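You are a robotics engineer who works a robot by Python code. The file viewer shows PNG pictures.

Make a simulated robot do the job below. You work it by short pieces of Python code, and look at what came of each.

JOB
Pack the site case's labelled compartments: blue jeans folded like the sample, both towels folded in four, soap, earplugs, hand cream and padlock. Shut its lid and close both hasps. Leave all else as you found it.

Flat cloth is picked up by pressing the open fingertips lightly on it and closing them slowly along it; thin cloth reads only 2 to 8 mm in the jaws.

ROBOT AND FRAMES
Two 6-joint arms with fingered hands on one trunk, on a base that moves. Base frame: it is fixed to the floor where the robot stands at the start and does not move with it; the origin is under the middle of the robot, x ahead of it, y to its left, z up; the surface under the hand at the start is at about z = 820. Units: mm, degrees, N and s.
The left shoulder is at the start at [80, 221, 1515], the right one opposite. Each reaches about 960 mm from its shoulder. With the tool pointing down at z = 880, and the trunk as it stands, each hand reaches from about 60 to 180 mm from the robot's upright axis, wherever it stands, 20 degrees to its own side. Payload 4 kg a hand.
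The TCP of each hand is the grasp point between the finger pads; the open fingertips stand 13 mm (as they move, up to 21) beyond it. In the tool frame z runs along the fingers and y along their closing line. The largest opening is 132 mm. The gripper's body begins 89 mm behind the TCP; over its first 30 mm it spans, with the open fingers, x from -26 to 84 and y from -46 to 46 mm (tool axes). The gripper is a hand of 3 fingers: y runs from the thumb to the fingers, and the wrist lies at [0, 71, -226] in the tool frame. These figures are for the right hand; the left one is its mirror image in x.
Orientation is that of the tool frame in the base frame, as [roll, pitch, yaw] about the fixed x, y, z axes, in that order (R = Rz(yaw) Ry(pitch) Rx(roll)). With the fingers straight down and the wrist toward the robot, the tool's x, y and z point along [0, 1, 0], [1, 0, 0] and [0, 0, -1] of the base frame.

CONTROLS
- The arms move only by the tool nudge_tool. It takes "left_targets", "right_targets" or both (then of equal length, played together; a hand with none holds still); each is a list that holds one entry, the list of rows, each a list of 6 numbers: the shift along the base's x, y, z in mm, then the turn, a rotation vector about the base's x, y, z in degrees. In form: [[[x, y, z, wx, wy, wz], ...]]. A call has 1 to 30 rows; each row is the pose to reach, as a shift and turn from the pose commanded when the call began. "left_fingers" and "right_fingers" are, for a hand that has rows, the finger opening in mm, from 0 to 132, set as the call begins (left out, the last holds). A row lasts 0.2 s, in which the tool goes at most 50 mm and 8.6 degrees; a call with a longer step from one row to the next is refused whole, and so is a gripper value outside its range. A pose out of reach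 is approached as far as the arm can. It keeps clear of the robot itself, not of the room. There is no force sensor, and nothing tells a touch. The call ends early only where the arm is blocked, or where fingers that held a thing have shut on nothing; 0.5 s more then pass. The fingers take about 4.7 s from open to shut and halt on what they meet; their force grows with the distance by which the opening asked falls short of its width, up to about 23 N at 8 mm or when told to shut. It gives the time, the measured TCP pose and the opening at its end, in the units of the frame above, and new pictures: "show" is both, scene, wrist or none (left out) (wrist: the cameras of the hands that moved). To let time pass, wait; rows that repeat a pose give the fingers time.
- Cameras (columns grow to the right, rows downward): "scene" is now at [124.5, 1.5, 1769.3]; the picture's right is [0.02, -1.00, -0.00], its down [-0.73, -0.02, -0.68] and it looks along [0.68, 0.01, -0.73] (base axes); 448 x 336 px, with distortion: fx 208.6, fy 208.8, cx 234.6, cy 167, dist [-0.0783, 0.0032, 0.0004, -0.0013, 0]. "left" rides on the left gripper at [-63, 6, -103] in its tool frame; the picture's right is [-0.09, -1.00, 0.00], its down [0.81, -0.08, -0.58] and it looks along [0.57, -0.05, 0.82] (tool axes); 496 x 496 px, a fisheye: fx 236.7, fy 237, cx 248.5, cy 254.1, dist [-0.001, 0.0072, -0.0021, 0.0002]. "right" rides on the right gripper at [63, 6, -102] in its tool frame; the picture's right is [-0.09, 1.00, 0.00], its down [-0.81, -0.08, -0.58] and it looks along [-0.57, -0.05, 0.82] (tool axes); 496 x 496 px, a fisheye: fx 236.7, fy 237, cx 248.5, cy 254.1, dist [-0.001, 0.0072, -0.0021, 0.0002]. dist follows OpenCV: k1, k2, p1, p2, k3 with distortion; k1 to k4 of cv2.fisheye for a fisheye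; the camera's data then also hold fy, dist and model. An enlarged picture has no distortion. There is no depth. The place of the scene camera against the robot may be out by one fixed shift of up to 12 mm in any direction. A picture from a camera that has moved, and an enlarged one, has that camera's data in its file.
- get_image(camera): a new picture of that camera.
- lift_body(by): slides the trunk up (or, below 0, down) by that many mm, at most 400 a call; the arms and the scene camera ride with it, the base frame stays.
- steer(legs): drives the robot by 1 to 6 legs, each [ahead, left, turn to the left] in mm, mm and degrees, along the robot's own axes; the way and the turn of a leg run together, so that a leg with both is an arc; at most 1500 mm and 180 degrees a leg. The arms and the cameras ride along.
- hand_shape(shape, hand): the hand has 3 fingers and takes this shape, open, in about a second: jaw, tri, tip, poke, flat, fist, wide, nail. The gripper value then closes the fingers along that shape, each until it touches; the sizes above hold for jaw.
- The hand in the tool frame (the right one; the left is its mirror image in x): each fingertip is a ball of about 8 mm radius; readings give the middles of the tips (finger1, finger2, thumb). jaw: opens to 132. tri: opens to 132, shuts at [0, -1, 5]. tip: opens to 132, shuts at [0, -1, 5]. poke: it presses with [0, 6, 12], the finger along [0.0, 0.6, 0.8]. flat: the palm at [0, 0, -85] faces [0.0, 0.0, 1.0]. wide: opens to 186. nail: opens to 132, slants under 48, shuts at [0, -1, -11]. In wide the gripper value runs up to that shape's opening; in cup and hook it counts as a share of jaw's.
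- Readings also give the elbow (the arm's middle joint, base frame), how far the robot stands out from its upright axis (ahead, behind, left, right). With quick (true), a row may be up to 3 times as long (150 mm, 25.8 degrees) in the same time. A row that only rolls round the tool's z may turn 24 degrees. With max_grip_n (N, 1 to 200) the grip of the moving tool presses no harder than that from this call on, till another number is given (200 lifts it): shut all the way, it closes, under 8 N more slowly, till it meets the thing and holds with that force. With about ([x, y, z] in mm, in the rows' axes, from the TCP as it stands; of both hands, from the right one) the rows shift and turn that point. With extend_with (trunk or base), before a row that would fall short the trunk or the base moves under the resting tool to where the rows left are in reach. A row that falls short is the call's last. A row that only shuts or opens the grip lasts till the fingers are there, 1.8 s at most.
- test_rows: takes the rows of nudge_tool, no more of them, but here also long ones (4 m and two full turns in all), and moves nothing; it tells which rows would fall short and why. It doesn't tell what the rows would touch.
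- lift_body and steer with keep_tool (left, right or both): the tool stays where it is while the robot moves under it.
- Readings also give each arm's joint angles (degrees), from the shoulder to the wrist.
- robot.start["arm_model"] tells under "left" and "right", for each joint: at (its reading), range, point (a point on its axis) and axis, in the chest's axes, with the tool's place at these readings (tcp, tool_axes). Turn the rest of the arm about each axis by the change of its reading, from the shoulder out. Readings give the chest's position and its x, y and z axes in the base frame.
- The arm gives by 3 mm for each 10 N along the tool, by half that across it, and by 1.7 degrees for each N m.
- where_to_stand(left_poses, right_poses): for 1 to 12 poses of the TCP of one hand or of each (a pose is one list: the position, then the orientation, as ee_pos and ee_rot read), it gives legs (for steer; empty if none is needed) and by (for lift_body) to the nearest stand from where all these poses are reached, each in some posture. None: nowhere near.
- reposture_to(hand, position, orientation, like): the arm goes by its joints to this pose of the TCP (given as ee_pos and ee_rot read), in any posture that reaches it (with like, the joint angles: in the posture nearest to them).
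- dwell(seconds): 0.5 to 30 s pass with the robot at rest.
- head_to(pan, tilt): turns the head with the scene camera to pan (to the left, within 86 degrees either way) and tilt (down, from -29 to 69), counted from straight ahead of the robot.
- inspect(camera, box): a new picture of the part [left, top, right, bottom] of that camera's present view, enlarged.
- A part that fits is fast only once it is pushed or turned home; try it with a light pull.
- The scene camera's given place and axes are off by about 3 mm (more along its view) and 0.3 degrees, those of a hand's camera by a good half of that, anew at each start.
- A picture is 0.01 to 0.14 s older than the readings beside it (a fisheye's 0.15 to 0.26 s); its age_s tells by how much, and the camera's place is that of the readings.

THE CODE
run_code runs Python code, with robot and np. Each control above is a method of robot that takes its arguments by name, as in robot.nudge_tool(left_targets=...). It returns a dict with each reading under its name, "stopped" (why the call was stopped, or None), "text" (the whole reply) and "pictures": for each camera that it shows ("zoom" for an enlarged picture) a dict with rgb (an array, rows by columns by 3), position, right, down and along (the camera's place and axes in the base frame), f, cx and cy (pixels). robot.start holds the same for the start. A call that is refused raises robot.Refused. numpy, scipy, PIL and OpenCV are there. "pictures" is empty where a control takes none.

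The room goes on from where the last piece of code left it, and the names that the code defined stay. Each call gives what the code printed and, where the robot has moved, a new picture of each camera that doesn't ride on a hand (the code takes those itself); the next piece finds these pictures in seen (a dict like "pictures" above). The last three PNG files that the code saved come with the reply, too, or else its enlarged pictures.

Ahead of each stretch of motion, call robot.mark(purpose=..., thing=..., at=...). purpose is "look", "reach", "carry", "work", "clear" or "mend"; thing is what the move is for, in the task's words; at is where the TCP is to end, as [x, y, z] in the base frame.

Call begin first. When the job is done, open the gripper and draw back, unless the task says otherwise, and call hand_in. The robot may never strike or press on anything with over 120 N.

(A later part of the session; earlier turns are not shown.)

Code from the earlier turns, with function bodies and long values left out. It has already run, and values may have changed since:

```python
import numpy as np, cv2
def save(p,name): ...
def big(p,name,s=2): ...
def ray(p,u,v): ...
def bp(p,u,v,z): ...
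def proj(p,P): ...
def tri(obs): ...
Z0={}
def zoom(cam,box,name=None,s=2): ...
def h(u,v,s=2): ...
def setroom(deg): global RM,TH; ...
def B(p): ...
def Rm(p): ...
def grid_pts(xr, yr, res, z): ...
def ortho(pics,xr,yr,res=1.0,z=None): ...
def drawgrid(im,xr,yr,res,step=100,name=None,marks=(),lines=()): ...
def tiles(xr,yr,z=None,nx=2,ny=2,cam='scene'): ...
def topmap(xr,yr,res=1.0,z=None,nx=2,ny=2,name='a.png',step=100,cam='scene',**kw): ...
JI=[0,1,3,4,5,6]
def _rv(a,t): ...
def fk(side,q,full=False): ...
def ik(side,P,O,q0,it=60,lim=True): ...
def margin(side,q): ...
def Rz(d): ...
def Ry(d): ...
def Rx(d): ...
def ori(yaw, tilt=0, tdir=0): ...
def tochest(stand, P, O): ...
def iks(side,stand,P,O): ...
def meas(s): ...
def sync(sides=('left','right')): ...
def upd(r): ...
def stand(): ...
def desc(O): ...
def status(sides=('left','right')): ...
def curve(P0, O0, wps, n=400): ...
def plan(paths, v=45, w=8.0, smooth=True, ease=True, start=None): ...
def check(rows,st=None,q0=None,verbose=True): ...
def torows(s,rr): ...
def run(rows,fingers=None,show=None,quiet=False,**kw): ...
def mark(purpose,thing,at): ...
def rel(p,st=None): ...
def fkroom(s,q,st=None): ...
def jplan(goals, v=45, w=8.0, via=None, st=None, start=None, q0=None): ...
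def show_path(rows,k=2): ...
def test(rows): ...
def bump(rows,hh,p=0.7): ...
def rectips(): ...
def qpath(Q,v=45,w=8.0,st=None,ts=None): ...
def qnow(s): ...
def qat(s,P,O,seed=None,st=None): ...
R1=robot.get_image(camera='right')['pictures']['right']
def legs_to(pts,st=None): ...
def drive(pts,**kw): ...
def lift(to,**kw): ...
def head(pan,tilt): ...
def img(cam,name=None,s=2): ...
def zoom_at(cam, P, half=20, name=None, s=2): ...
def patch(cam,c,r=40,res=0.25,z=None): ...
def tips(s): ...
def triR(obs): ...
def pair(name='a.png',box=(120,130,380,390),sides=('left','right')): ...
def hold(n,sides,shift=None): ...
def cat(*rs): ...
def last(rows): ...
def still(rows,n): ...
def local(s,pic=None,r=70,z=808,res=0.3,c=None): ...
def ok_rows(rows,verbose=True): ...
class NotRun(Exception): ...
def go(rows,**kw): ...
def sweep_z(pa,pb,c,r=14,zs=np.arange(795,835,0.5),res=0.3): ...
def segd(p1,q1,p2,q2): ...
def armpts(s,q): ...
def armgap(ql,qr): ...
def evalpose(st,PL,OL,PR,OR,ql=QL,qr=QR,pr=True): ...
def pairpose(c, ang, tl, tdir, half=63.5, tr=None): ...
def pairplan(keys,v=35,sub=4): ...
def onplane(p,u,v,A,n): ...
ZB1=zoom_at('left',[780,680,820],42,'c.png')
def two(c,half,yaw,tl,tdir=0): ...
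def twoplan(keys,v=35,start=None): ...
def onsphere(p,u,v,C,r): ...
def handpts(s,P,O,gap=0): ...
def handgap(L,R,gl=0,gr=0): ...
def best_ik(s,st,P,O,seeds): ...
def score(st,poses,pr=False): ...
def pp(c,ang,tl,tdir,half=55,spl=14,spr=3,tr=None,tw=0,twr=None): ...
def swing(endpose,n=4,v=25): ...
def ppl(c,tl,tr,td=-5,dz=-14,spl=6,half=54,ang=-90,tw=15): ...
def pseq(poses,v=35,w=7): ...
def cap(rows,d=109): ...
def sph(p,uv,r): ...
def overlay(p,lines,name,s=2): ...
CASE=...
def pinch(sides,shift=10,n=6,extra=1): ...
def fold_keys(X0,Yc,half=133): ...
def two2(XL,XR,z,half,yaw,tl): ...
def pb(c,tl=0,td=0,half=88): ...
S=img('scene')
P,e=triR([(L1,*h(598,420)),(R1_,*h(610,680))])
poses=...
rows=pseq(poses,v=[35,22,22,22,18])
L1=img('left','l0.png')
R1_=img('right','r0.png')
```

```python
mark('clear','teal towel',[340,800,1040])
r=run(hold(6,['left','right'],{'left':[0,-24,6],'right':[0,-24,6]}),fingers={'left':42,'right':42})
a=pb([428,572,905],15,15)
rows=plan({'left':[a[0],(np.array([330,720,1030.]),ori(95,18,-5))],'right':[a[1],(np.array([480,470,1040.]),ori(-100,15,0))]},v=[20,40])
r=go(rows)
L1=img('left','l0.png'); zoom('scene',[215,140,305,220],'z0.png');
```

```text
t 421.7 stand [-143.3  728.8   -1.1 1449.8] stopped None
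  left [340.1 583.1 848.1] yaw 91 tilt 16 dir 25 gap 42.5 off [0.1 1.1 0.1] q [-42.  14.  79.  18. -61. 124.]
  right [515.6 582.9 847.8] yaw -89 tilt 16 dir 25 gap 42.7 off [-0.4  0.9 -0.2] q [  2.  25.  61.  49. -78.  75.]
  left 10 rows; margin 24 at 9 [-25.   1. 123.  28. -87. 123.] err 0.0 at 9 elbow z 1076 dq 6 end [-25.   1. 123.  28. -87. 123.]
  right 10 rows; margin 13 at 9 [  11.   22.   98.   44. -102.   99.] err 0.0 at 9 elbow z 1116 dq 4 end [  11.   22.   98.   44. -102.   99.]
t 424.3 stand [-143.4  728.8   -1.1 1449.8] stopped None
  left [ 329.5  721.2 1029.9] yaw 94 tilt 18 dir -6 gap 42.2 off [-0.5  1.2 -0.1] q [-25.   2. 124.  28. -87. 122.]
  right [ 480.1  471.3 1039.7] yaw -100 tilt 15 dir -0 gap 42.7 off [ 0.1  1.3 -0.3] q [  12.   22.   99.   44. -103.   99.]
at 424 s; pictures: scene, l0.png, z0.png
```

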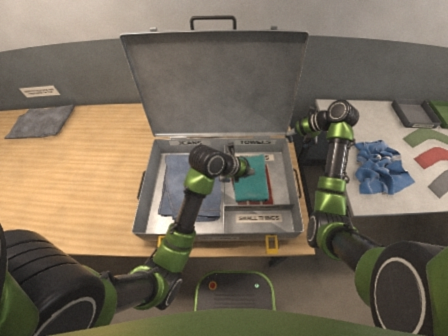

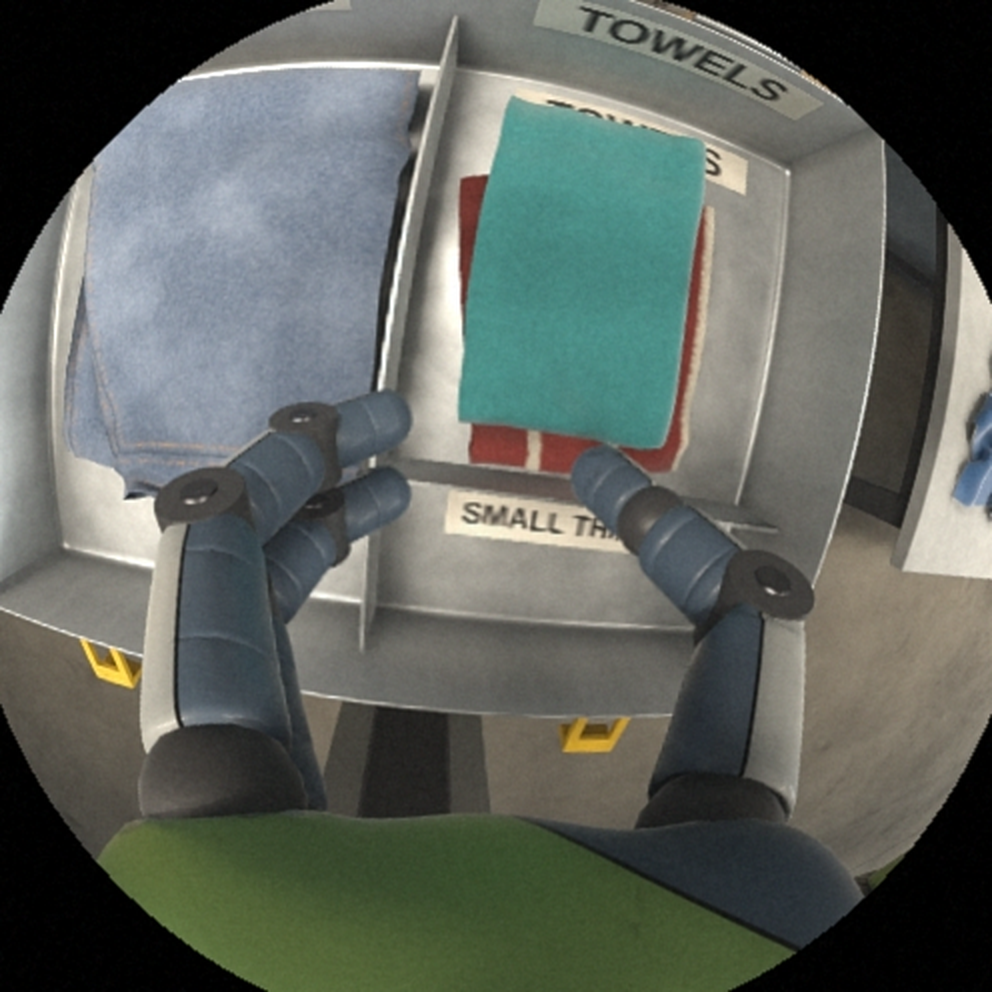

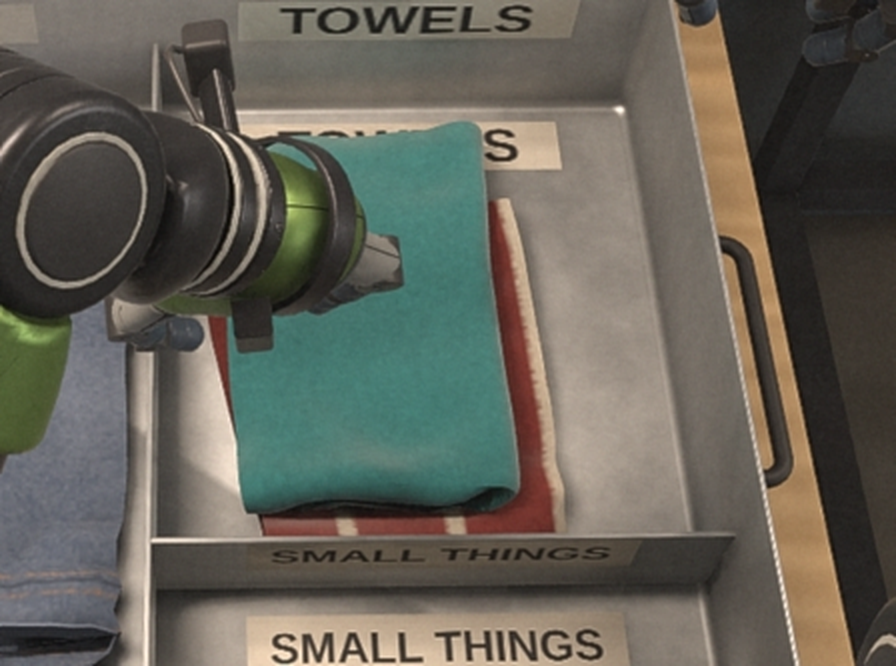

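```python
zoom('scene',[234,185,276,210],'z0.png'); ZL=zoom('left',[215,35,375,245],'l0.png')
xr=[260,620];yr=[460,800]
drawgrid(ortho([ZL],xr,yr,0.4,830),xr,yr,0.4,50,'a.png'); img('right','r0.png')
```

```text
at 424 s; pictures: l0.png, a.png, r0.png
```

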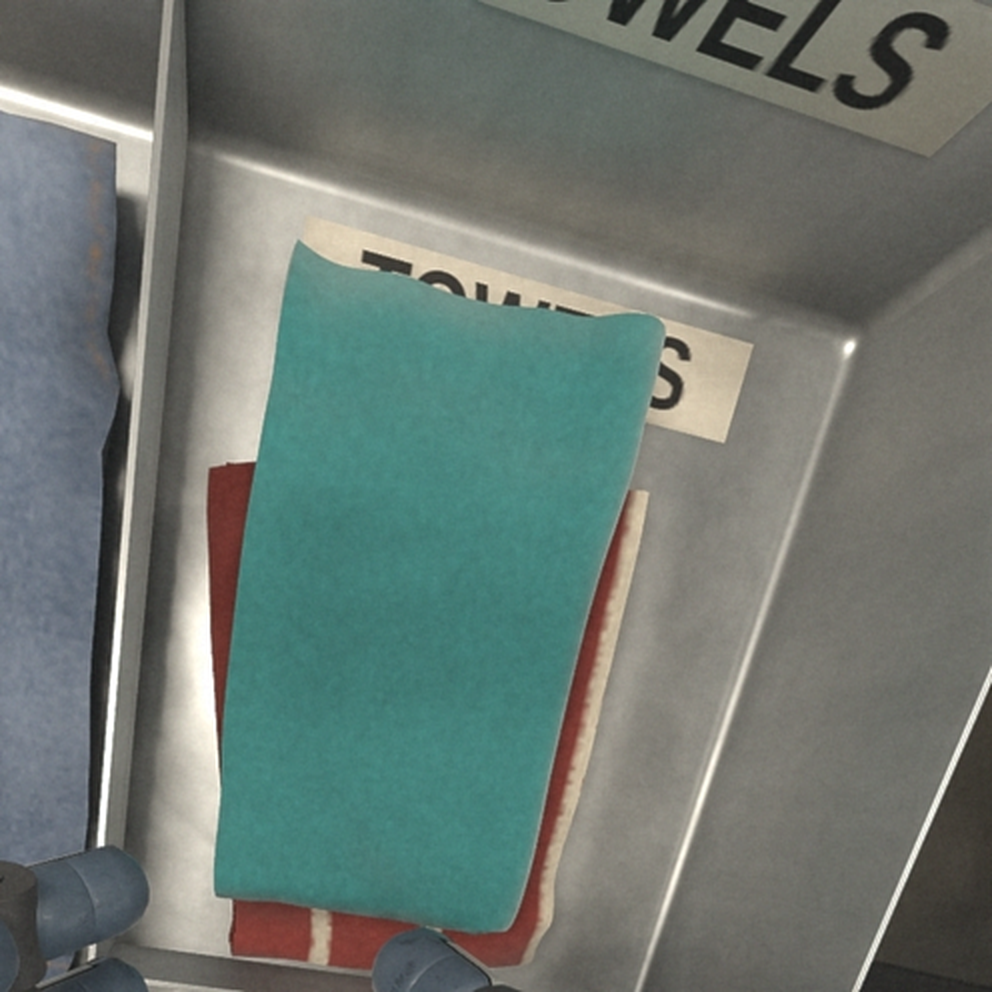

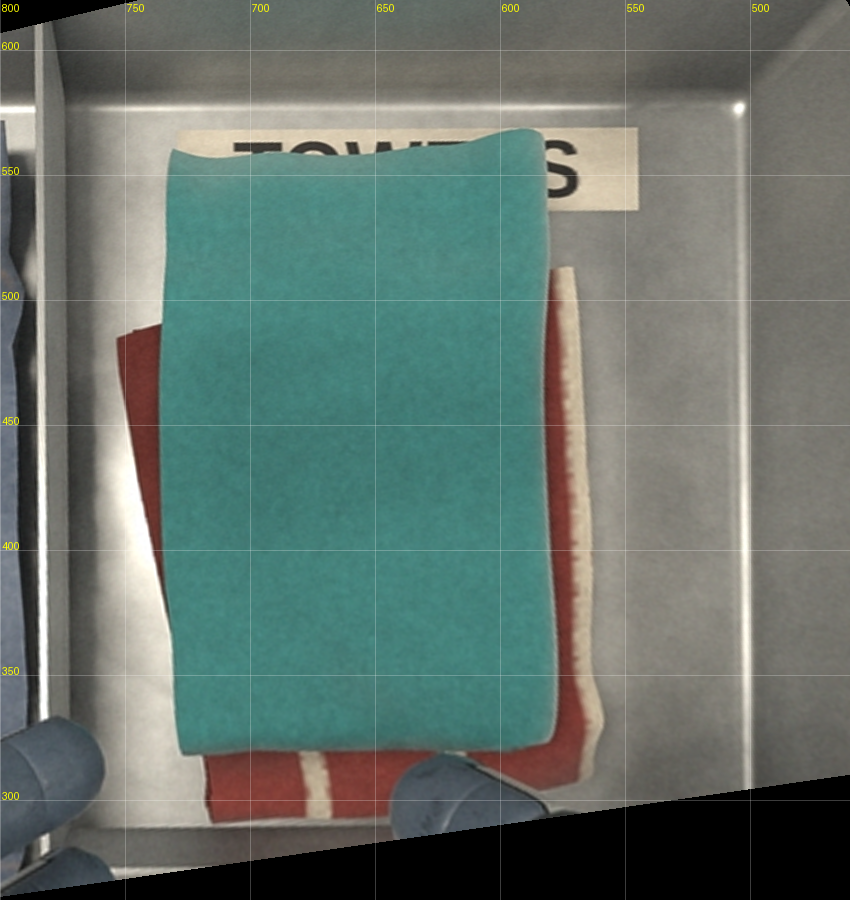

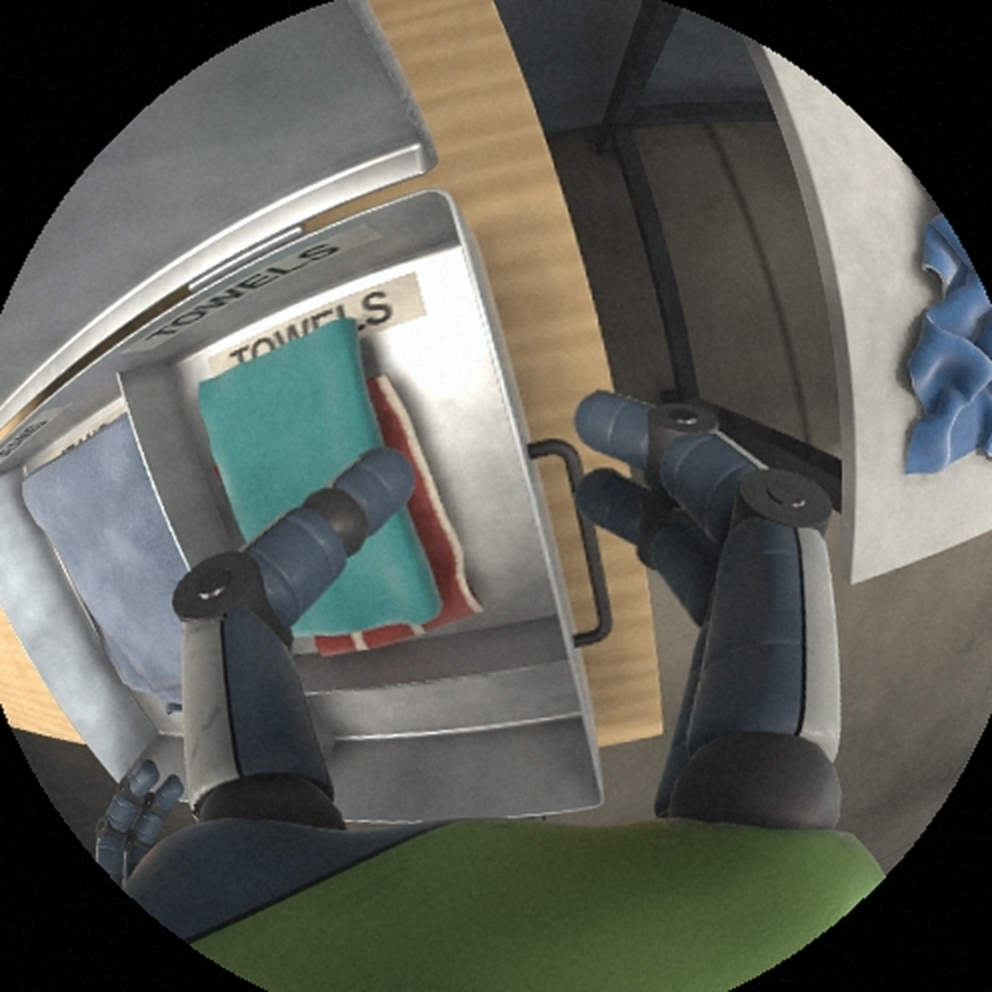

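```python
zoom('scene',[234,185,276,210],'z0.png')
big(ZB1,'l0.png',2); big(Z0['a'],'a.png',2)
print(Rm(ZB1['position']).round(),Rm(Z0['a']['position']).round(), Z0.keys(), type(R1))
```

```text
[ 507. 1670. 1318.] [ 102.   71. 1769.] dict_keys(['a', 'b', 'c']) <class 'dict'>
at 424 s; pictures: z0.png, l0.png, a.png
```

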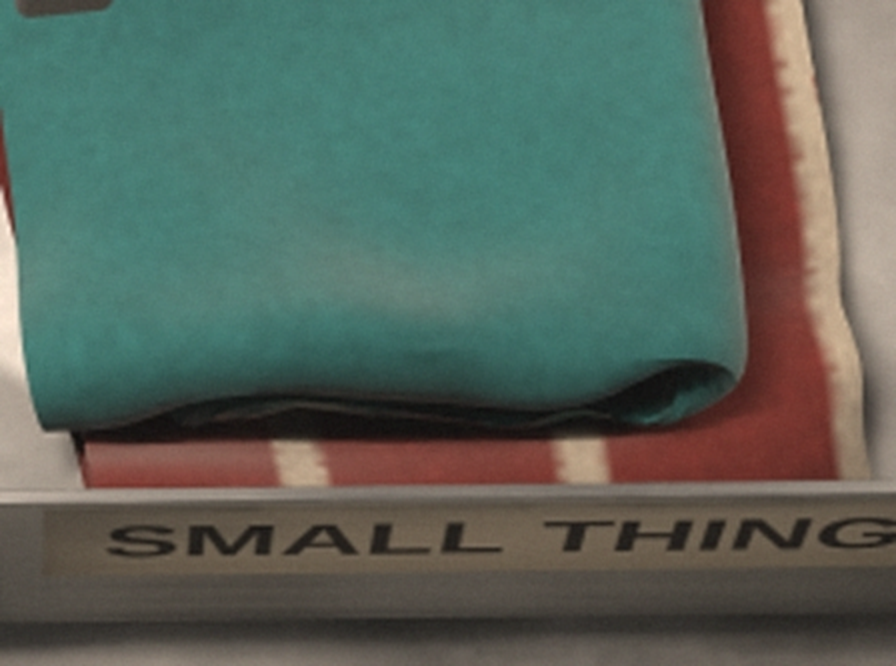

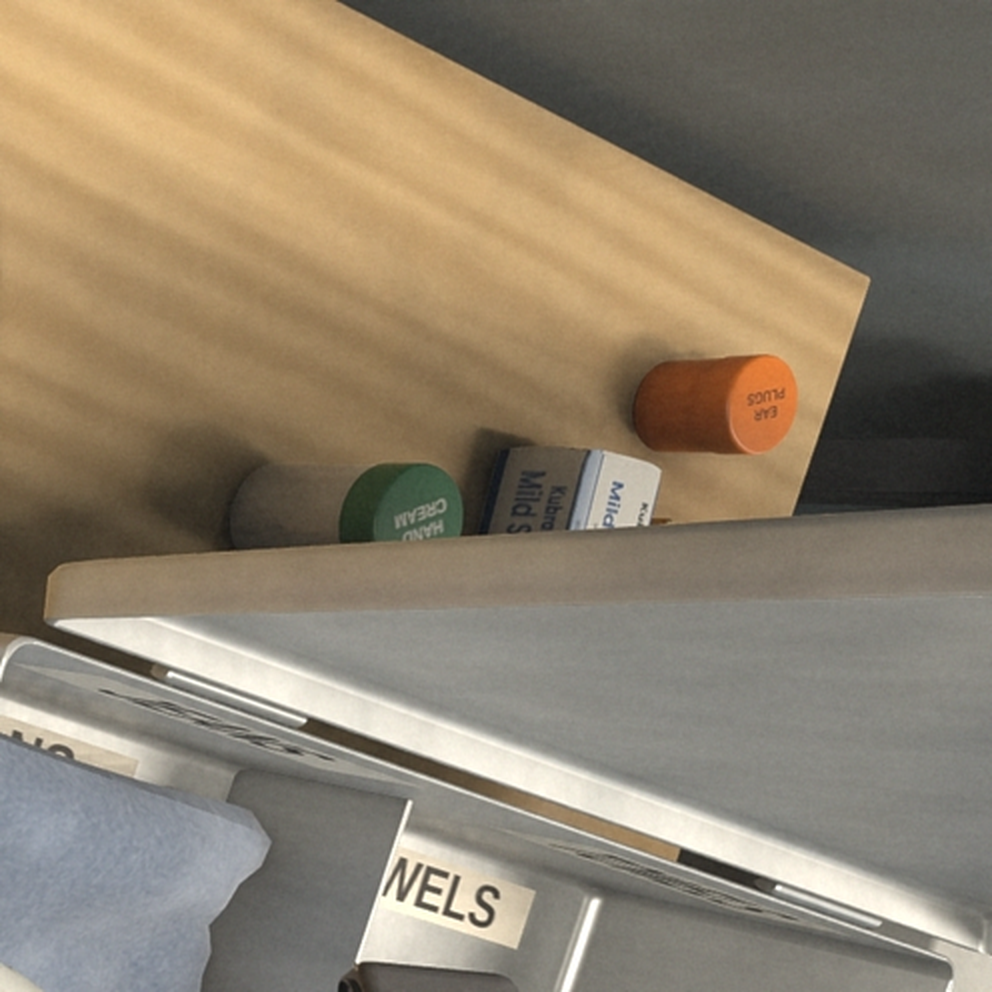

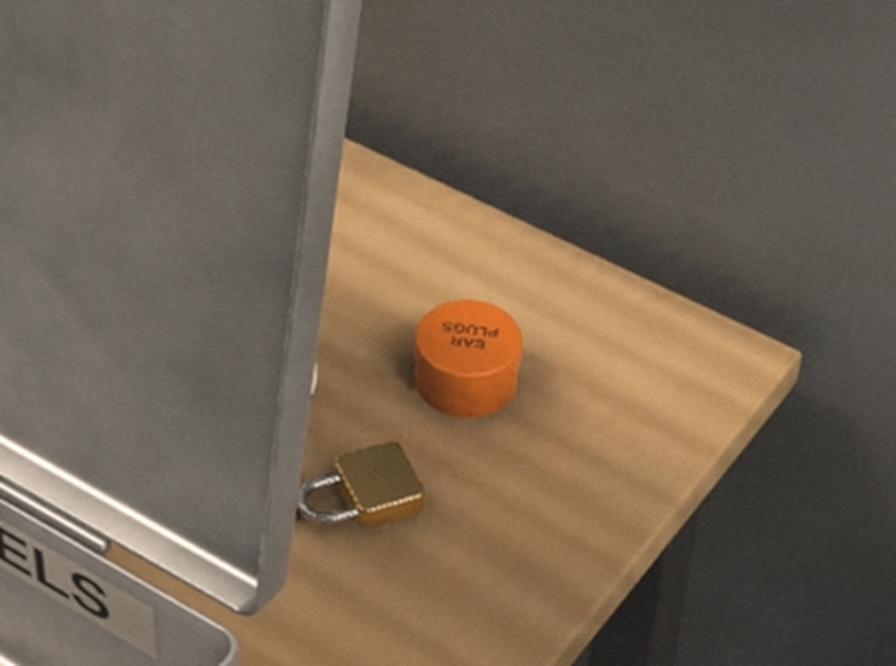

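```python
Za=Z0['a']; print(Za['rgb'].shape, ZB1['rgb'].shape)
P,e=triR([(ZB1,*h(763,404)),(Za,*h(468,338))]); print('earplugs top',P.round(),e)
f=lambda p,uv,z: Rm(bp(p,*h(*uv),z)).round()
print('ear top l/r',f(Za,(414,338),P[2]),f(Za,(523,338),P[2]),'foot',f(Za,(468,416),801), f(ZB1,(633,408),801))
print('padlock top',[f(Za,uv,817) for uv in [(334,459),(397,441),(425,492),(360,513)]],'foot',[f(Za,uv,801) for uv in [(364,529),(422,511)]],'shackle',f(Za,(298,503),809))
print('cream foot',f(ZB1,(230,518),801),'side',f(ZB1,(270,464),801))
for z in (880,890,900,910): print(z,'cap',f(ZB1,(419,514),z),f(ZB1,(374,520),z),f(ZB1,(464,510),z))
print('soap foot',f(ZB1,(500,449),801),f(ZB1,(481,532),801))
for z in (850,860,870): print(z,[f(ZB1,uv,z) for uv in [(590,450),(603,453),(660,468),(570,530),(648,524)]])
print(robot.start['arm_model']['left'])
print([l for l in r['text'].split('\n') if 'stands out' in l or 'chest' in l or 'elbow' in l])
```

```text
(333, 448, 3) (496, 496, 3)
earplugs top [885. 535. 828.] [1.5, 1.5]
ear top l/r [870. 559. 828.] [903. 512. 828.] foot [862. 518. 801.] [869. 577. 801.]
padlock top [array([786., 550., 817.]), array([814., 531., 817.]), array([794., 500., 817.]), array([764., 519., 817.])] foot [array([768., 519., 801.]), array([794., 502., 801.])] shackle [757. 552. 809.]
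cream foot [724. 837. 801.] side [759. 822. 801.]
880 cap [726. 855. 880.] [715. 881. 880.] [736. 828. 880.]
890 cap [721. 874. 890.] [710. 899. 890.] [731. 848. 890.]
900 cap [716. 892. 900.] [706. 917. 900.] [725. 867. 900.]
910 cap [711. 911. 910.] [701. 935. 910.] [720. 886. 910.]
soap foot [817. 665. 801.] [770. 659. 801.]
850 [array([806., 700., 850.]), array([807., 690., 850.]), array([812., 647., 850.]), array([764., 695., 850.]), array([783., 642., 850.])]
860 [array([799., 721., 860.]), array([800., 711., 860.]), array([806., 669., 860.]), array([758., 716., 860.]), array([777., 664., 860.])]
870 [array([793., 742., 870.]), array([794., 732., 870.]), array([799., 691., 870.]), array([753., 737., 870.]), array([771., 686., 870.])]
{'at': [2.11, 47.38, 0.0, 28.7, -1.51, -116.02, -2.24], 'range': [[-107.0, 107.0], [-66.0, 124.0], [0.0, 0.0], [2.0, 147.0], [-164.0, 164.0], [-115.0, 115.0], [-172.0, 172.0]], 'point': [[74.0, 221.2, 104.0], [74.3, 221.2, 0.4], [157.4, 224.2, -75.5], [376.6, 232.2, -224.5], [473.9, 235.8, -287.3], [699.7, 244.1, -342.4], [654.9, 244.1, -396.2]], 'axis': [[-0.0037, 0.0002, 1.0], [0.0368, -0.9993, 0.0003], [0.0, 0.0, 0.0], [0.0368, -0.9993, 0.0003], [-0.9709, -0.0357, 0.237], [0.0306, -0.9992, -0.0252], [0.6395, 0.0002, 0.7688]], 'slides': [False, False, False, False, False, False, False], 'tcp': [629.9, 244.1, -568.3], 'tool_axes': [[-0.0006, 1.0, 0.0002], [1.0, 0.0006, 0.0043], [0.0043, 0.0002, -1.0]]}
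['left_elbow: [506.0, 780.0, 1076.0]', 'right_elbow: [347.0, 333.0, 1116.0]', 'stands out: [680.0, 290.0, 320.0, 380.0]', 'chest position: [291.3, 684.0, 1449.8]', 'chest axes: [[0.8189, -0.5739, -0.0022], [0.5739, 0.8189, 0.0005], [0.0015, -0.0017, 1.0]]']
at 424 s; pictures: none, as the robot has not moved
```

```python
Sa=zoom('scene',[250,150,448,300],'z0.png'); Sb=zoom('scene',[110,5,320,80],'z1.png')
R1_=img('right'); Rz_=zoom('right',[260,20,480,300],'r0.png')
```

```text
at 424 s; pictures: z0.png, z1.png, r0.png
```

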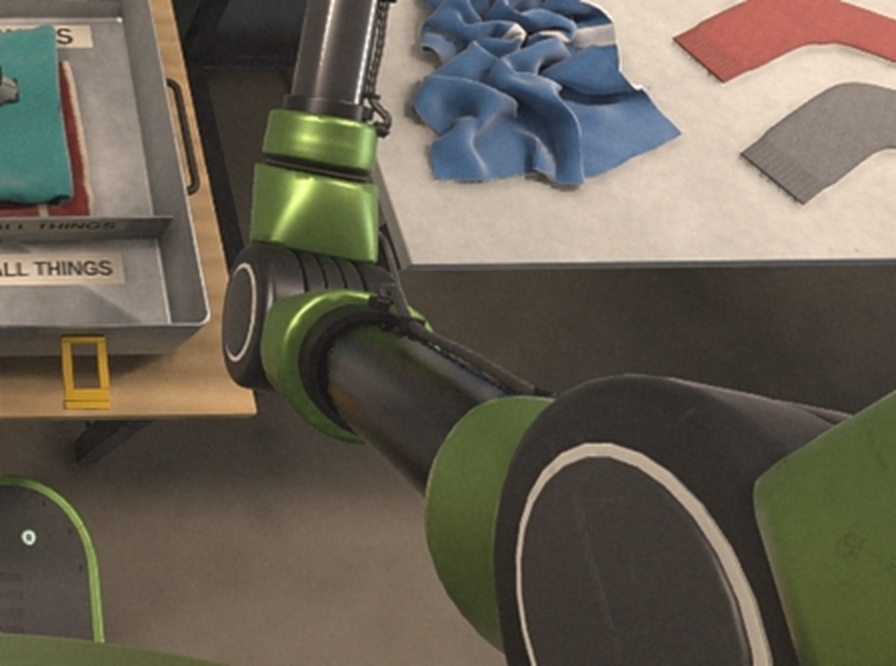

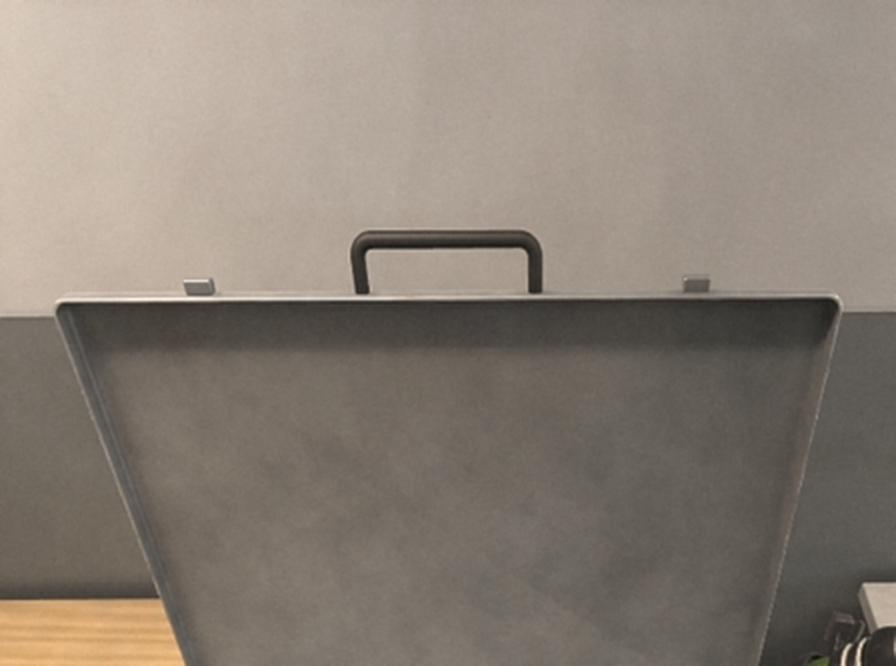

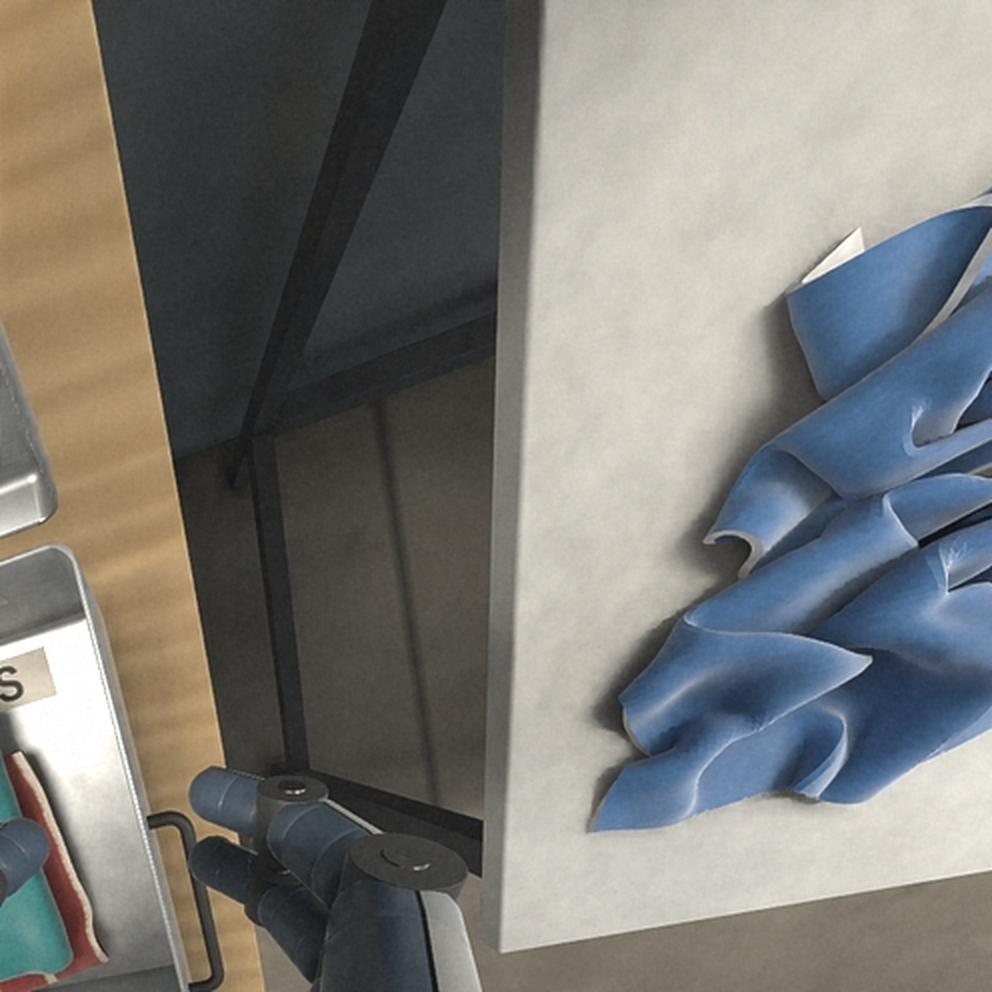

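```python
P,e=triR([(Sa,*h(412,263)),(Rz_,*h(502,951))]); print('white corner',P.round(),e); zw=P[2]
print('wood corner',f(Sa,(256,414),801),'leg foot',f(Sa,(78,462),0),f(Sa,(92,463),0))
print('white far leg foot',f(Rz_,(234,487),0),'crossbar ends z=150',f(Rz_,(263,437),150),f(Rz_,(295,765),150))
for z in (0,150,400,700): print(z,f(Rz_,(275,768),z),f(Rz_,(483,822),z),f(Rz_,(483,872),z))
st=stand(); loc=lambda p:(Rz(-st[2])@(p-np.array([st[0],st[1],0]))).round()
print('base',[loc(f(Sa,uv,245)) for uv in [(0,476),(40,484),(75,515),(95,560),(103,640)]])
nl=np.array([np.cos(np.radians(10.6)),0,-np.sin(np.radians(10.6))]); A0=np.array([615,0,925.])
for nm,uv,off in [('cornerL',(58,299),0),('cornerR',(840,297),0),('handle bar L',(360,239),14),('handle bar R',(533,239),14),('handle foot',(362,292),14),('catchL',(199,280),12),('catchR',(696,276),12)]:
    print(nm,onplane(Sb,*h(*uv),A0+nl*off,nl).round())
big(R1,'a.png',2) if 'rgb' in R1 else print(R1.keys())
print(Rm(R1['position']).round() if 'position' in R1 else '')
```

```text
white corner [246. 198. 820.] [0.2, 0.2]
wood corner [ 94. 400. 801.] leg foot [132. 465.   0.] [130. 438.   0.]
white far leg foot [935. 165.   0.] crossbar ends z=150 [938. 139. 150.] [329. 151. 150.]
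0 [306. 157.   0.] [  23. -364.    0.] [-128. -369.    0.]
150 [333. 196. 150.] [  87. -258.  150.] [ -45. -262.  150.]
400 [378. 260. 400.] [193. -81. 400.] [ 94. -84. 400.]
700 [432. 338. 700.] [320. 132. 700.] [261. 130. 700.]
base [array([234., -92., 245.]), array([ 222., -157.,  245.]), array([ 180., -209.,  245.]), array([ 118., -236.,  245.]), array([  17., -238.,  245.])]
cornerL [ 697. 1103. 1364.]
cornerR [ 697.  471. 1362.]
handle bar L [ 717.  856. 1396.]
handle bar R [ 717.  720. 1396.]
handle foot [ 711.  860. 1362.]
catchL [ 711.  990. 1371.]
catchR [ 711.  588. 1372.]
[ 651. -174. 1153.]
at 424 s; pictures: a.png
```

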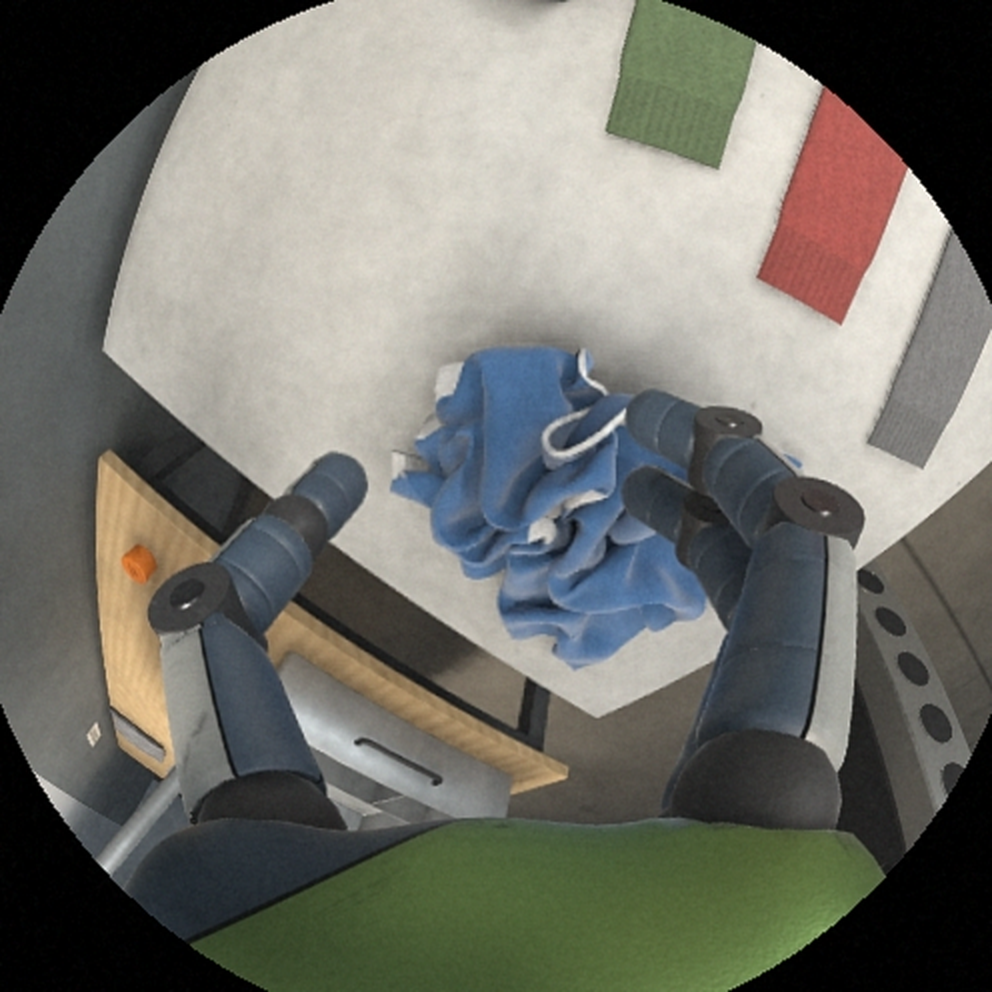

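```python
def boxd(P,lo,hi):
    P=np.atleast_2d(P); d=np.maximum(np.maximum(np.array(lo)-P,P-np.array(hi)),0); return np.linalg.norm(d,axis=1)
HINGE=np.array([611,0,921.]); LOPEN=100.8
def lidframe(a):
    a=np.radians(a); return np.array([-np.cos(a),0,np.sin(a)]),np.array([np.sin(a),0,np.cos(a)])   # along the lid, outward normal
def lidd(P,a):
    u,n=lidframe(a); D=np.atleast_2d(P)-HINGE; Q=np.stack([D@u,D[:,1],D@n],-1)
    return boxd(Q,[3,472,0],[452,1108,30])
def armspheres(s,q,st,gap=60):
    P,O,pts,axs=fk(s,q,True); C=Rz(st[2]); T=lambda p:C@(p+np.array([3,0,0]))+np.array([st[0],st[1],st[3]])
    sh,el,wr=T(pts[1]),T(pts[2]),T(pts[4]); S=[];R=[]
    for t in np.linspace(0.1,0.9,7): S.append(sh+(el-sh)*t); R.append(52)
    S.append(el);R.append(68)
    for t,r_ in zip(np.linspace(0.15,0.85,8),[55,52,45,40,36,36,42,48]): S.append(el+(wr-el)*t); R.append(r_)
    S.append(wr);R.append(58)
    hp,hr=handpts(s,T(P),C@O,gap); return np.array(S),np.array(R),hp,hr
def envgap(s,q,st,a=LOPEN,gap=60,inside=False):
    S,R,hp,hr=armspheres(s,q,st,gap); A=np.vstack([S,hp]); RA=np.r_[R,hr]
    d={'lid':(lidd(A,a)-RA).min(),'wall':(1018-A[:,0]-RA).min(),'white':(boxd(A,[246,-2000,780],[1020,198,890])-RA).min(),'table':(boxd(S,[94,400,760],[1005,2700,801])-R).min()}
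    if inside:
        W=[([155,475,801],[160,1108,920]),([600,475,801],[605,1108,920]),([155,473,801],[605,478,920]),([281,475,801],[285,772,871]),([155,770,801],[605,774,871])]
        d['case']=min((boxd(A,*w)-RA).min() for w in W)
    else: d['case']=(boxd(A,[155,473,801],[605,1108,920])-RA).min()
    return d
LEGS=[np.array([x,y]) for x in(131,168) for y in(433,470)]+[np.array([x,y]) for x in(286,324) for y in(122,160)]
def basegap(st,rc=120):
    g=999
    for L in LEGS:
        p=np.abs((Rz(-st[2])@np.r_[L-np.array(st[:2]),0])[:2])-(240-rc); g=min(g,np.linalg.norm(np.maximum(p,0))+min(max(p),0)-rc)
    return g
def colgap(st):
    pts=np.array([np.r_[(Rz(st[2])@[x,y,0])[:2]+st[:2],800] for x in(-60,-170,-290) for y in(-110,0,110)])
    return min(boxd(pts,[94,400,0],[1005,2700,900]).min(),boxd(pts,[246,-2000,0],[1020,198,900]).min())
SRs=[[-20,30,0,60,0,-70,0],[-20,30,0,60,30,-70,120],[-20,30,0,60,-30,-70,-120],[-20,30,0,60,80,-60,-60],[-20,30,0,60,-80,-60,60]]
def tryp(s,st,P,O,a=LOPEN,gap=60,inside=False,seeds=SRs):
    best=None
    for sd in seeds:
        q,e=ik(s,*tochest(st,np.array(P,float),O),sd,it=80)
        if e<0.5:
            d=envgap(s,q,st,a,gap,inside); m=min(margin(s,q),q[1]+25)
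            if best is None or m>best[1]: best=(q,m,d)
    return best
for hd in (20,35,45,55,68,80):
    out=[]
    for X in range(-100,160,10):
        for Y in range(-50,420,10):
            st_=(X,Y,hd)
            if basegap(st_)>22 and colgap(st_)>25:
                sh=(Rz(hd)@[77,-221,0])[:2]+[X,Y]; out.append((np.linalg.norm(sh-[800,420]),X,Y,sh.round(),round(basegap(st_,0))))
    out.sort(key=lambda t:t[0]); print(hd,out[:3])
```

```text
20 [(np.float64(798.7552795490499), 0, 140, array([148., -41.]), -9), (np.float64(801.2642576421457), -10, 150, array([138., -31.]), -11), (np.float64(804.0141942417166), -20, 160, array([128., -21.]), -5)]
35 [(np.float64(732.2526331382458), -40, 220, array([150.,  83.]), -4), (np.float64(732.915622280167), -30, 200, array([160.,  63.]), -4), (np.float64(736.6545136067795), -50, 230, array([140.,  93.]), 10)]
45 [(np.float64(684.4403495007238), -20, 210, array([191., 108.]), 12), (np.float64(688.9178238941012), -30, 220, array([181., 118.]), 24), (np.float64(689.0537421380789), -20, 200, array([191.,  98.]), 5)]
55 [(np.float64(645.6758073081443), -10, 210, array([215., 146.]), 24), (np.float64(649.9776625727152), -10, 200, array([215., 136.]), 25), (np.float64(654.746736070739), -20, 210, array([205., 146.]), 29)]
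68 [(np.float64(606.3686648115116), 10, 190, array([244., 179.]), 27), (np.float64(610.4185905361671), 10, 180, array([244., 169.]), 23), (np.float64(611.702552608197), 0, 200, array([234., 189.]), 25)]
80 [(np.float64(585.1590929873142), 20, 180, array([251., 217.]), 25), (np.float64(588.6952395861421), 20, 170, array([251., 207.]), 24), (np.float64(594.5510033998893), 10, 180, array([241., 217.]), 30)]
at 424 s; pictures: none, as the robot has not moved
```

```python
def about_y(yaw,t):  # tilt about the closing line; tips lean toward yaw+90 for t>0
    return ori(yaw,abs(t),yaw+(90 if t>0 else -90))
def rep(st,nm,P,Os,a=LOPEN,gap=60,inside=False,s='right',top=4,seeds=SRs):
    out=[]
    for lab,O in Os:
        b=tryp(s,st,P,O,a,gap,inside,seeds)
        if b: out.append((min(b[1],min(b[2].values())*0.8),lab,b[0][JI].round(),round(b[1]),{k:round(v) for k,v in b[2].items() if v<70}))
    out.sort(key=lambda t:-t[0]); print(' ',nm)
    for o in out[:top]: print('    ',o[1:])
for st_ in [(10,190,68,1300),(10,190,68,1400)]:
    print(st_)
    rep(st_,'padlock',(790,525,815),[((y,t),about_y(y,t)) for y in(-125,55) for t in(-25,-12,0,12,25)]+[((y,'f',t),ori(y,t,35)) for y in(-125,) for t in(8,15)],gap=55)
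    rep(st_,'tub',(885,535,818),[((y,t),about_y(y,t)) for y in(-150,-120,-90,-60,-30,150,120) for t in(-40,-25,0,25,40)],gap=75)
    rep(st_,'soap',(778,635,820),[((y,t),about_y(y,t)) for y in(7,-173) for t in(-75,-60,-45,-30,30,45,60,75)],gap=105)
```

```text
(10, 190, 68, 1300)
  padlock
     ((-125, -25), array([ 46.,  44.,  47.,  42., -69., 148.]), 24, {})
     ((-125, -12), array([ 42.,  38.,  60.,  29., -68., 151.]), 21, {'lid': 41})
     ((-125, 'f', 8), array([ 39.,  28.,  75.,  19., -60., 150.]), 22, {'lid': 3, 'white': 61})
     ((-125, 0), array([ 38.,  33.,  68.,  18., -65., 152.]), 20, {'lid': 3})
  tub
     ((-60, 40), array([ 46.,  36.,  55.,  50., -68.,  57.]), 47, {})
     ((-60, 25), array([ 46.,  48.,  39.,  45., -74.,  66.]), 37, {})
     ((-90, 25), array([ 41.,  40.,  53.,  30., -57., 100.]), 51, {'lid': 27})
     ((150, -40), array([ 40.,  31.,  63., -23., -45., -98.]), 56, {'lid': 23})
  soap
     ((-173, -75), array([ 43.,  29.,  47., -90.,  30., -16.]), 45, {'lid': 51, 'white': 59, 'table': 19})
     ((-173, -60), array([  41.,   28.,   59.,   49.,  -32., -166.]), 6, {'lid': 27, 'white': 57, 'case': 56})
     ((-173, -45), array([  37.,   30.,   64.,   22.,  -40., -149.]), 23, {'lid': -6, 'case': 51})
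     ((-173, -30), array([  33.,   34.,   64.,    3.,  -49., -142.]), 30, {'lid': -35, 'case': 63})
(10, 190, 68, 1400)
  padlock
     ((-125, -12), array([ 42.,  41.,  36.,  36., -51., 139.]), 33, {'lid': 39})
     ((-125, 'f', 8), array([ 39.,  28.,  58.,  25., -44., 142.]), 30, {'lid': 2})
     ((-125, 0), array([ 38.,  35.,  49.,  21., -49., 145.]), 27, {'lid': 1})
     ((-125, 'f', 15), array([ 39.,  24.,  63.,  29., -38., 137.]), 35, {'lid': -1})
  tub
     ((150, -40), array([ 40.,  37.,  37., -39., -27., -80.]), 35, {'lid': 22})
     ((-90, 40), array([ 38.,  37.,  37.,  41., -28.,  76.]), 35, {'lid': 2})
     ((120, -40), array([ 32.,  46.,  20., -63., -51., -34.]), 18, {'lid': -41})
  soap
     ((-173, -45), array([  37.,   35.,   38.,   40.,  -22., -170.]), 2, {'lid': -7, 'case': 70})
     ((-173, -30), array([  33.,   37.,   40.,    4.,  -29., -144.]), 28, {'lid': -38})
at 424 s; pictures: none, as the robot has not moved
```

```python
for st_ in [(10,190,68,1300),(10,190,68,1380),(15,180,80,1340)]:
    print(st_)
    for a in (12,25):
        rep(st_,'cream a=%d'%a,(735,812,835),[((y,t),about_y(y,t)) for y in(-60,-40,-20,120,140,160) for t in(-55,-40,-25,25,40,55)]+[((y,'f',t),ori(y,t,50)) for y in(-130,-110,-90) for t in(10,25)],a=a,gap=75,top=3)
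    rep(st_,'soap a=50',(778,635,820),[((y,t),about_y(y,t)) for y in(7,-173,-83,97) for t in(-40,-25,-10,0,10,25,40)],a=50,gap=80,top=3)
    rep(st_,'place a=50',(222,625,822),[((y,t),about_y(y,t)) for y in(90,-75,-105) for t in(-25,-10,0,10,25,35,45)],a=50,gap=70,inside=True,top=4)
```

```text
(10, 190, 68, 1300)
  cream a=12
     ((-90, 'f', 25), array([ 19.,  54.,  27.,  50., -34., 101.]), 25, {'lid': 33, 'case': 60})
     ((-40, 40), array([ 22.,  56.,  20.,  55., -55.,  47.]), 18, {'lid': 21, 'case': 33})
     ((-110, 'f', 25), array([ 17.,  49.,  35.,  31., -24., 135.]), 33, {'lid': 14, 'case': 45})
  cream a=25
     ((-90, 'f', 25), array([ 19.,  54.,  27.,  50., -34., 101.]), 25, {'lid': 23, 'case': 60})
     ((-40, 40), array([ 22.,  56.,  20.,  55., -55.,  47.]), 18, {'lid': 14, 'case': 33})
     ((-110, 'f', 25), array([ 17.,  49.,  35.,  31., -24., 135.]), 33, {'lid': -3, 'case': 45})
  soap a=50
     ((-83, 0), array([ 33.,  55.,  29.,  38., -68., 109.]), 27, {'lid': 29})
     ((-173, -40), array([  36.,   31.,   64.,   15.,  -43., -146.]), 26, {'lid': 18, 'case': 53})
     ((-83, 10), array([ 31.,  44.,  50.,  32., -67., 111.]), 48, {'lid': 7})
  place a=50
     ((-75, -25), array([-10.,   6., 106.,  36., -83., 167.]), 5, {'white': 5, 'case': 2})
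     ((-105, 10), array([ -33.,    5.,  111.,  -24.,  -82., -161.]), 11, {'white': -2, 'case': 13})
     ((-75, -10), array([-17.,   4., 112.,  21., -80., 167.]), 5, {'white': -8, 'case': 12})
     ((-105, 0), array([ -28.,    3.,  114.,  -14.,  -79., -161.]), 11, {'white': -14, 'case': 22})
(10, 190, 68, 1380)
  cream a=12
  cream a=25
  soap a=50
     ((-83, 10), array([ 31.,  50.,  25.,  39., -52.,  98.]), 23, {'lid': 36})
     ((-173, -40), array([  36.,   33.,   46.,   21.,  -28., -154.]), 18, {'lid': 32})
     ((-173, -25), array([  32.,   37.,   45.,   -3.,  -37., -139.]), 33, {'lid': 21})
  place a=50
     ((-105, 0), array([ -28.,   -0.,  103.,  -15.,  -66., -157.]), 15, {'white': 49, 'case': 22})
     ((-105, -10), array([ -22.,   -2.,  105.,   -3.,  -62., -161.]), 11, {'white': 47, 'case': 23})
     ((-105, 10), array([ -33.,    2.,  100.,  -25.,  -70., -155.]), 17, {'white': 55, 'case': 13})
     ((-75, -10), array([-17.,   1., 101.,  22., -68., 162.]), 10, {'white': 52, 'case': 12})
(15, 180, 80, 1340)
  cream a=12
     ((-90, 'f', 25), array([ 34.,  45.,  36.,  51., -36., 100.]), 34, {'lid': 33, 'case': 60})
     ((-40, 40), array([ 36.,  47.,  32.,  54., -58.,  47.]), 30, {'lid': 21, 'case': 33})
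     ((-110, 'f', 25), array([ 32.,  42.,  42.,  36., -25., 131.]), 40, {'lid': 14, 'case': 45})
  cream a=25
     ((-40, 40), array([ 36.,  47.,  32.,  54., -58.,  47.]), 30, {'lid': 14, 'case': 33})
     ((-90, 'f', 25), array([ 34.,  45.,  36.,  51., -36., 100.]), 34, {'lid': 10, 'case': 60})
     ((-110, 'f', 25), array([ 32.,  42.,  42.,  36., -25., 131.]), 40, {'lid': -7, 'case': 45})
  soap a=50
     ((-83, 0), array([ 47.,  49.,  35.,  38., -69., 106.]), 33, {'lid': 19})
     ((-173, -40), array([  51.,   27.,   64.,   20.,  -40., -152.]), 20, {'lid': 18, 'case': 56})
     ((-83, 10), array([ 46.,  39.,  52.,  34., -67., 107.]), 48, {'lid': -1})
  place a=50
     ((-105, 10), array([ -23.,   -2.,  112.,  -25.,  -77., -157.]), 15, {'white': 18, 'case': 13})
     ((-105, 0), array([ -17.,   -5.,  115.,  -15.,  -73., -158.]), 14, {'white': 11, 'case': 22})
     ((-75, -10), array([ -5.,  -4., 113.,  21., -74., 164.]), 8, {'white': 14, 'case': 12})
     ((-75, 0), array([-11.,  -5., 115.,  10., -72., 166.]), 6, {'white': 10, 'case': 19})
at 424 s; pictures: none, as the robot has not moved
```

```python
def envgap(s,q,st,a=LOPEN,gap=60,inside=False):
    S,R,hp,hr=armspheres(s,q,st,gap); A=np.vstack([S,hp]); RA=np.r_[R,hr]
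    d={'lid':(lidd(A,a)-RA).min(),'wall':(1018-A[:,0]-RA).min(),'white':min((boxd(A,[246,-2000,780],[1020,198,820])-RA).min(),(boxd(A,[320,-200,780],[680,150,885])-RA).min()),'table':(boxd(S,[94,400,760],[1005,2700,801])-R).min()}
    if inside:
        W=[([155,475,801],[160,1108,920]),([600,475,801],[605,1108,920]),([155,473,801],[605,478,920]),([281,475,801],[285,772,871]),([155,770,801],[605,774,871])]
        d['case']=min((boxd(A,*w)-RA).min() for w in W)
    else: d['case']=(boxd(A,[155,473,801],[605,1108,920])-RA).min()
    return d
def handle(a,r=487,nn=16,Y=788):
    u,n=lidframe(a); return HINGE+u*r+n*nn+[0,Y,0]
print(handle(LOPEN).round())
for st_ in [(12,185,75,1330)]:
    print(st_,basegap(st_),basegap(st_,0),colgap(st_))
    rep(st_,'place',(215,640,835),[((y,t),about_y(y,t)) for y in(90,75,105) for t in(0,10,20,30,40)],a=52,gap=70,inside=True,top=8)
    rep(st_,'cream',(735,812,845),[((y,t,f_),Rz(y)@Ry(-f_)@Rz(-y)@about_y(y,t)) for y in(-90,-75,-60,-45) for t in(15,25,35) for f_ in(0,-10,-20)],a=15,gap=75,top=8)
    SLs=[[0,30,0,80,0,-60,0],[0,30,0,80,80,-60,0],[0,30,0,80,-80,-60,0],[0,30,0,80,80,-60,150],[0,30,0,80,-80,60,0],[0,30,0,80,80,60,0]]
    for a in (2,15,55,70):
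        rep(st_,'handle %d'%a,handle(a),[((y,t,td),ori(y+td,t,td)) for y in(0,180) for t in(45,70,90) for td in(0,25)],a=a,gap=10,s='left',seeds=SLs,top=4)
```

```text
[ 718.  788. 1396.]
(12, 185, 75, 1330) 30.349071286888886 30.349071286888886 143.27730181435373
  place
  cream
     ((-90, 15, -20), array([ 28.,  47.,  36.,  49., -35., 106.]), 34, {'lid': 38, 'case': 66})
     ((-75, 25, -20), array([ 29.,  45.,  38.,  58., -41.,  85.]), 36, {'lid': 30, 'case': 55})
     ((-75, 25, -10), array([ 26.,  49.,  34.,  43., -41.,  94.]), 32, {'lid': 30, 'case': 54})
     ((-45, 35, 0), array([ 29.,  52.,  28.,  50., -56.,  58.]), 26, {'lid': 21, 'case': 43})
     ((-90, 15, -10), array([ 26.,  58.,  19.,  38., -34., 111.]), 17, {'lid': 46})
     ((-60, 35, -20), array([ 31.,  44.,  37.,  69., -47.,  62.]), 35, {'lid': 20, 'case': 47})
     ((-60, 35, -10), array([ 28.,  44.,  39.,  53., -47.,  71.]), 37, {'lid': 20, 'case': 42})
     ((-75, 25, 0), array([ 24.,  58.,  18.,  32., -38.,  98.]), 16, {'lid': 26, 'case': 52})
  handle 2
     ((0, 90, 0), array([  5.,  15.,  88.,  49., -92., -73.]), 23, {'lid': 19, 'case': 22})
     ((180, 90, 0), array([   5.,   17.,   62.,  -49.,   90., -104.]), 25, {'lid': 19, 'case': 22})
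     ((180, 70, 25), array([  1.,  -0.,  98., 109., -51.,  84.]), 25, {'lid': 16, 'case': 21})
     ((180, 70, 0), array([  7.,  15.,  79., 110., -81.,  91.]), 34, {'lid': 15, 'case': 25})
  handle 15
     ((180, 70, 0), array([  4.,  17.,  94., 105., -73., 107.]), 42, {'lid': 18})
     ((0, 90, 25), array([ -3.,   9., 117.,  34., -87., -37.]), 28, {'lid': 16})
     ((180, 90, 0), array([  3.,  15.,  83., -51.,  75., -91.]), 40, {'lid': 16})
     ((0, 90, 0), array([   3.,   20.,  100.,   50., -101.,  -59.]), 14, {'lid': 16})
  handle 55
     ((180, 45, 0), array([ -19.,   60.,   86., -122.,   76.,  -29.]), 39, {'lid': 17})
     ((180, 70, 0), array([ -17.,   47.,   92., -101.,   54.,  -43.]), 55, {'lid': 12})
     ((180, 45, 25), array([ -26.,   55.,  100., -155.,   72.,  -10.]), 9, {'lid': 14})
     ((0, 90, 0), array([ -18.,   55.,   89.,   42., -106.,  -31.]), 9, {'lid': 10})
  handle 70
     ((180, 45, 0), array([ -27.,   76.,   60., -126.,   66.,  -34.]), 38, {'lid': 14})
     ((180, 70, 0), array([ -26.,   61.,   72., -104.,   47.,  -48.]), 60, {'lid': 11})
     ((180, 70, 25), array([ -34.,   55.,   88., -153.,   35.,  -17.]), 11, {'lid': 8})
     ((0, 70, 0), array([ -29.,   83.,   50.,   23., -109.,  -34.]), 6, {'lid': 11})
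at 424 s; pictures: none, as the robot has not moved
```

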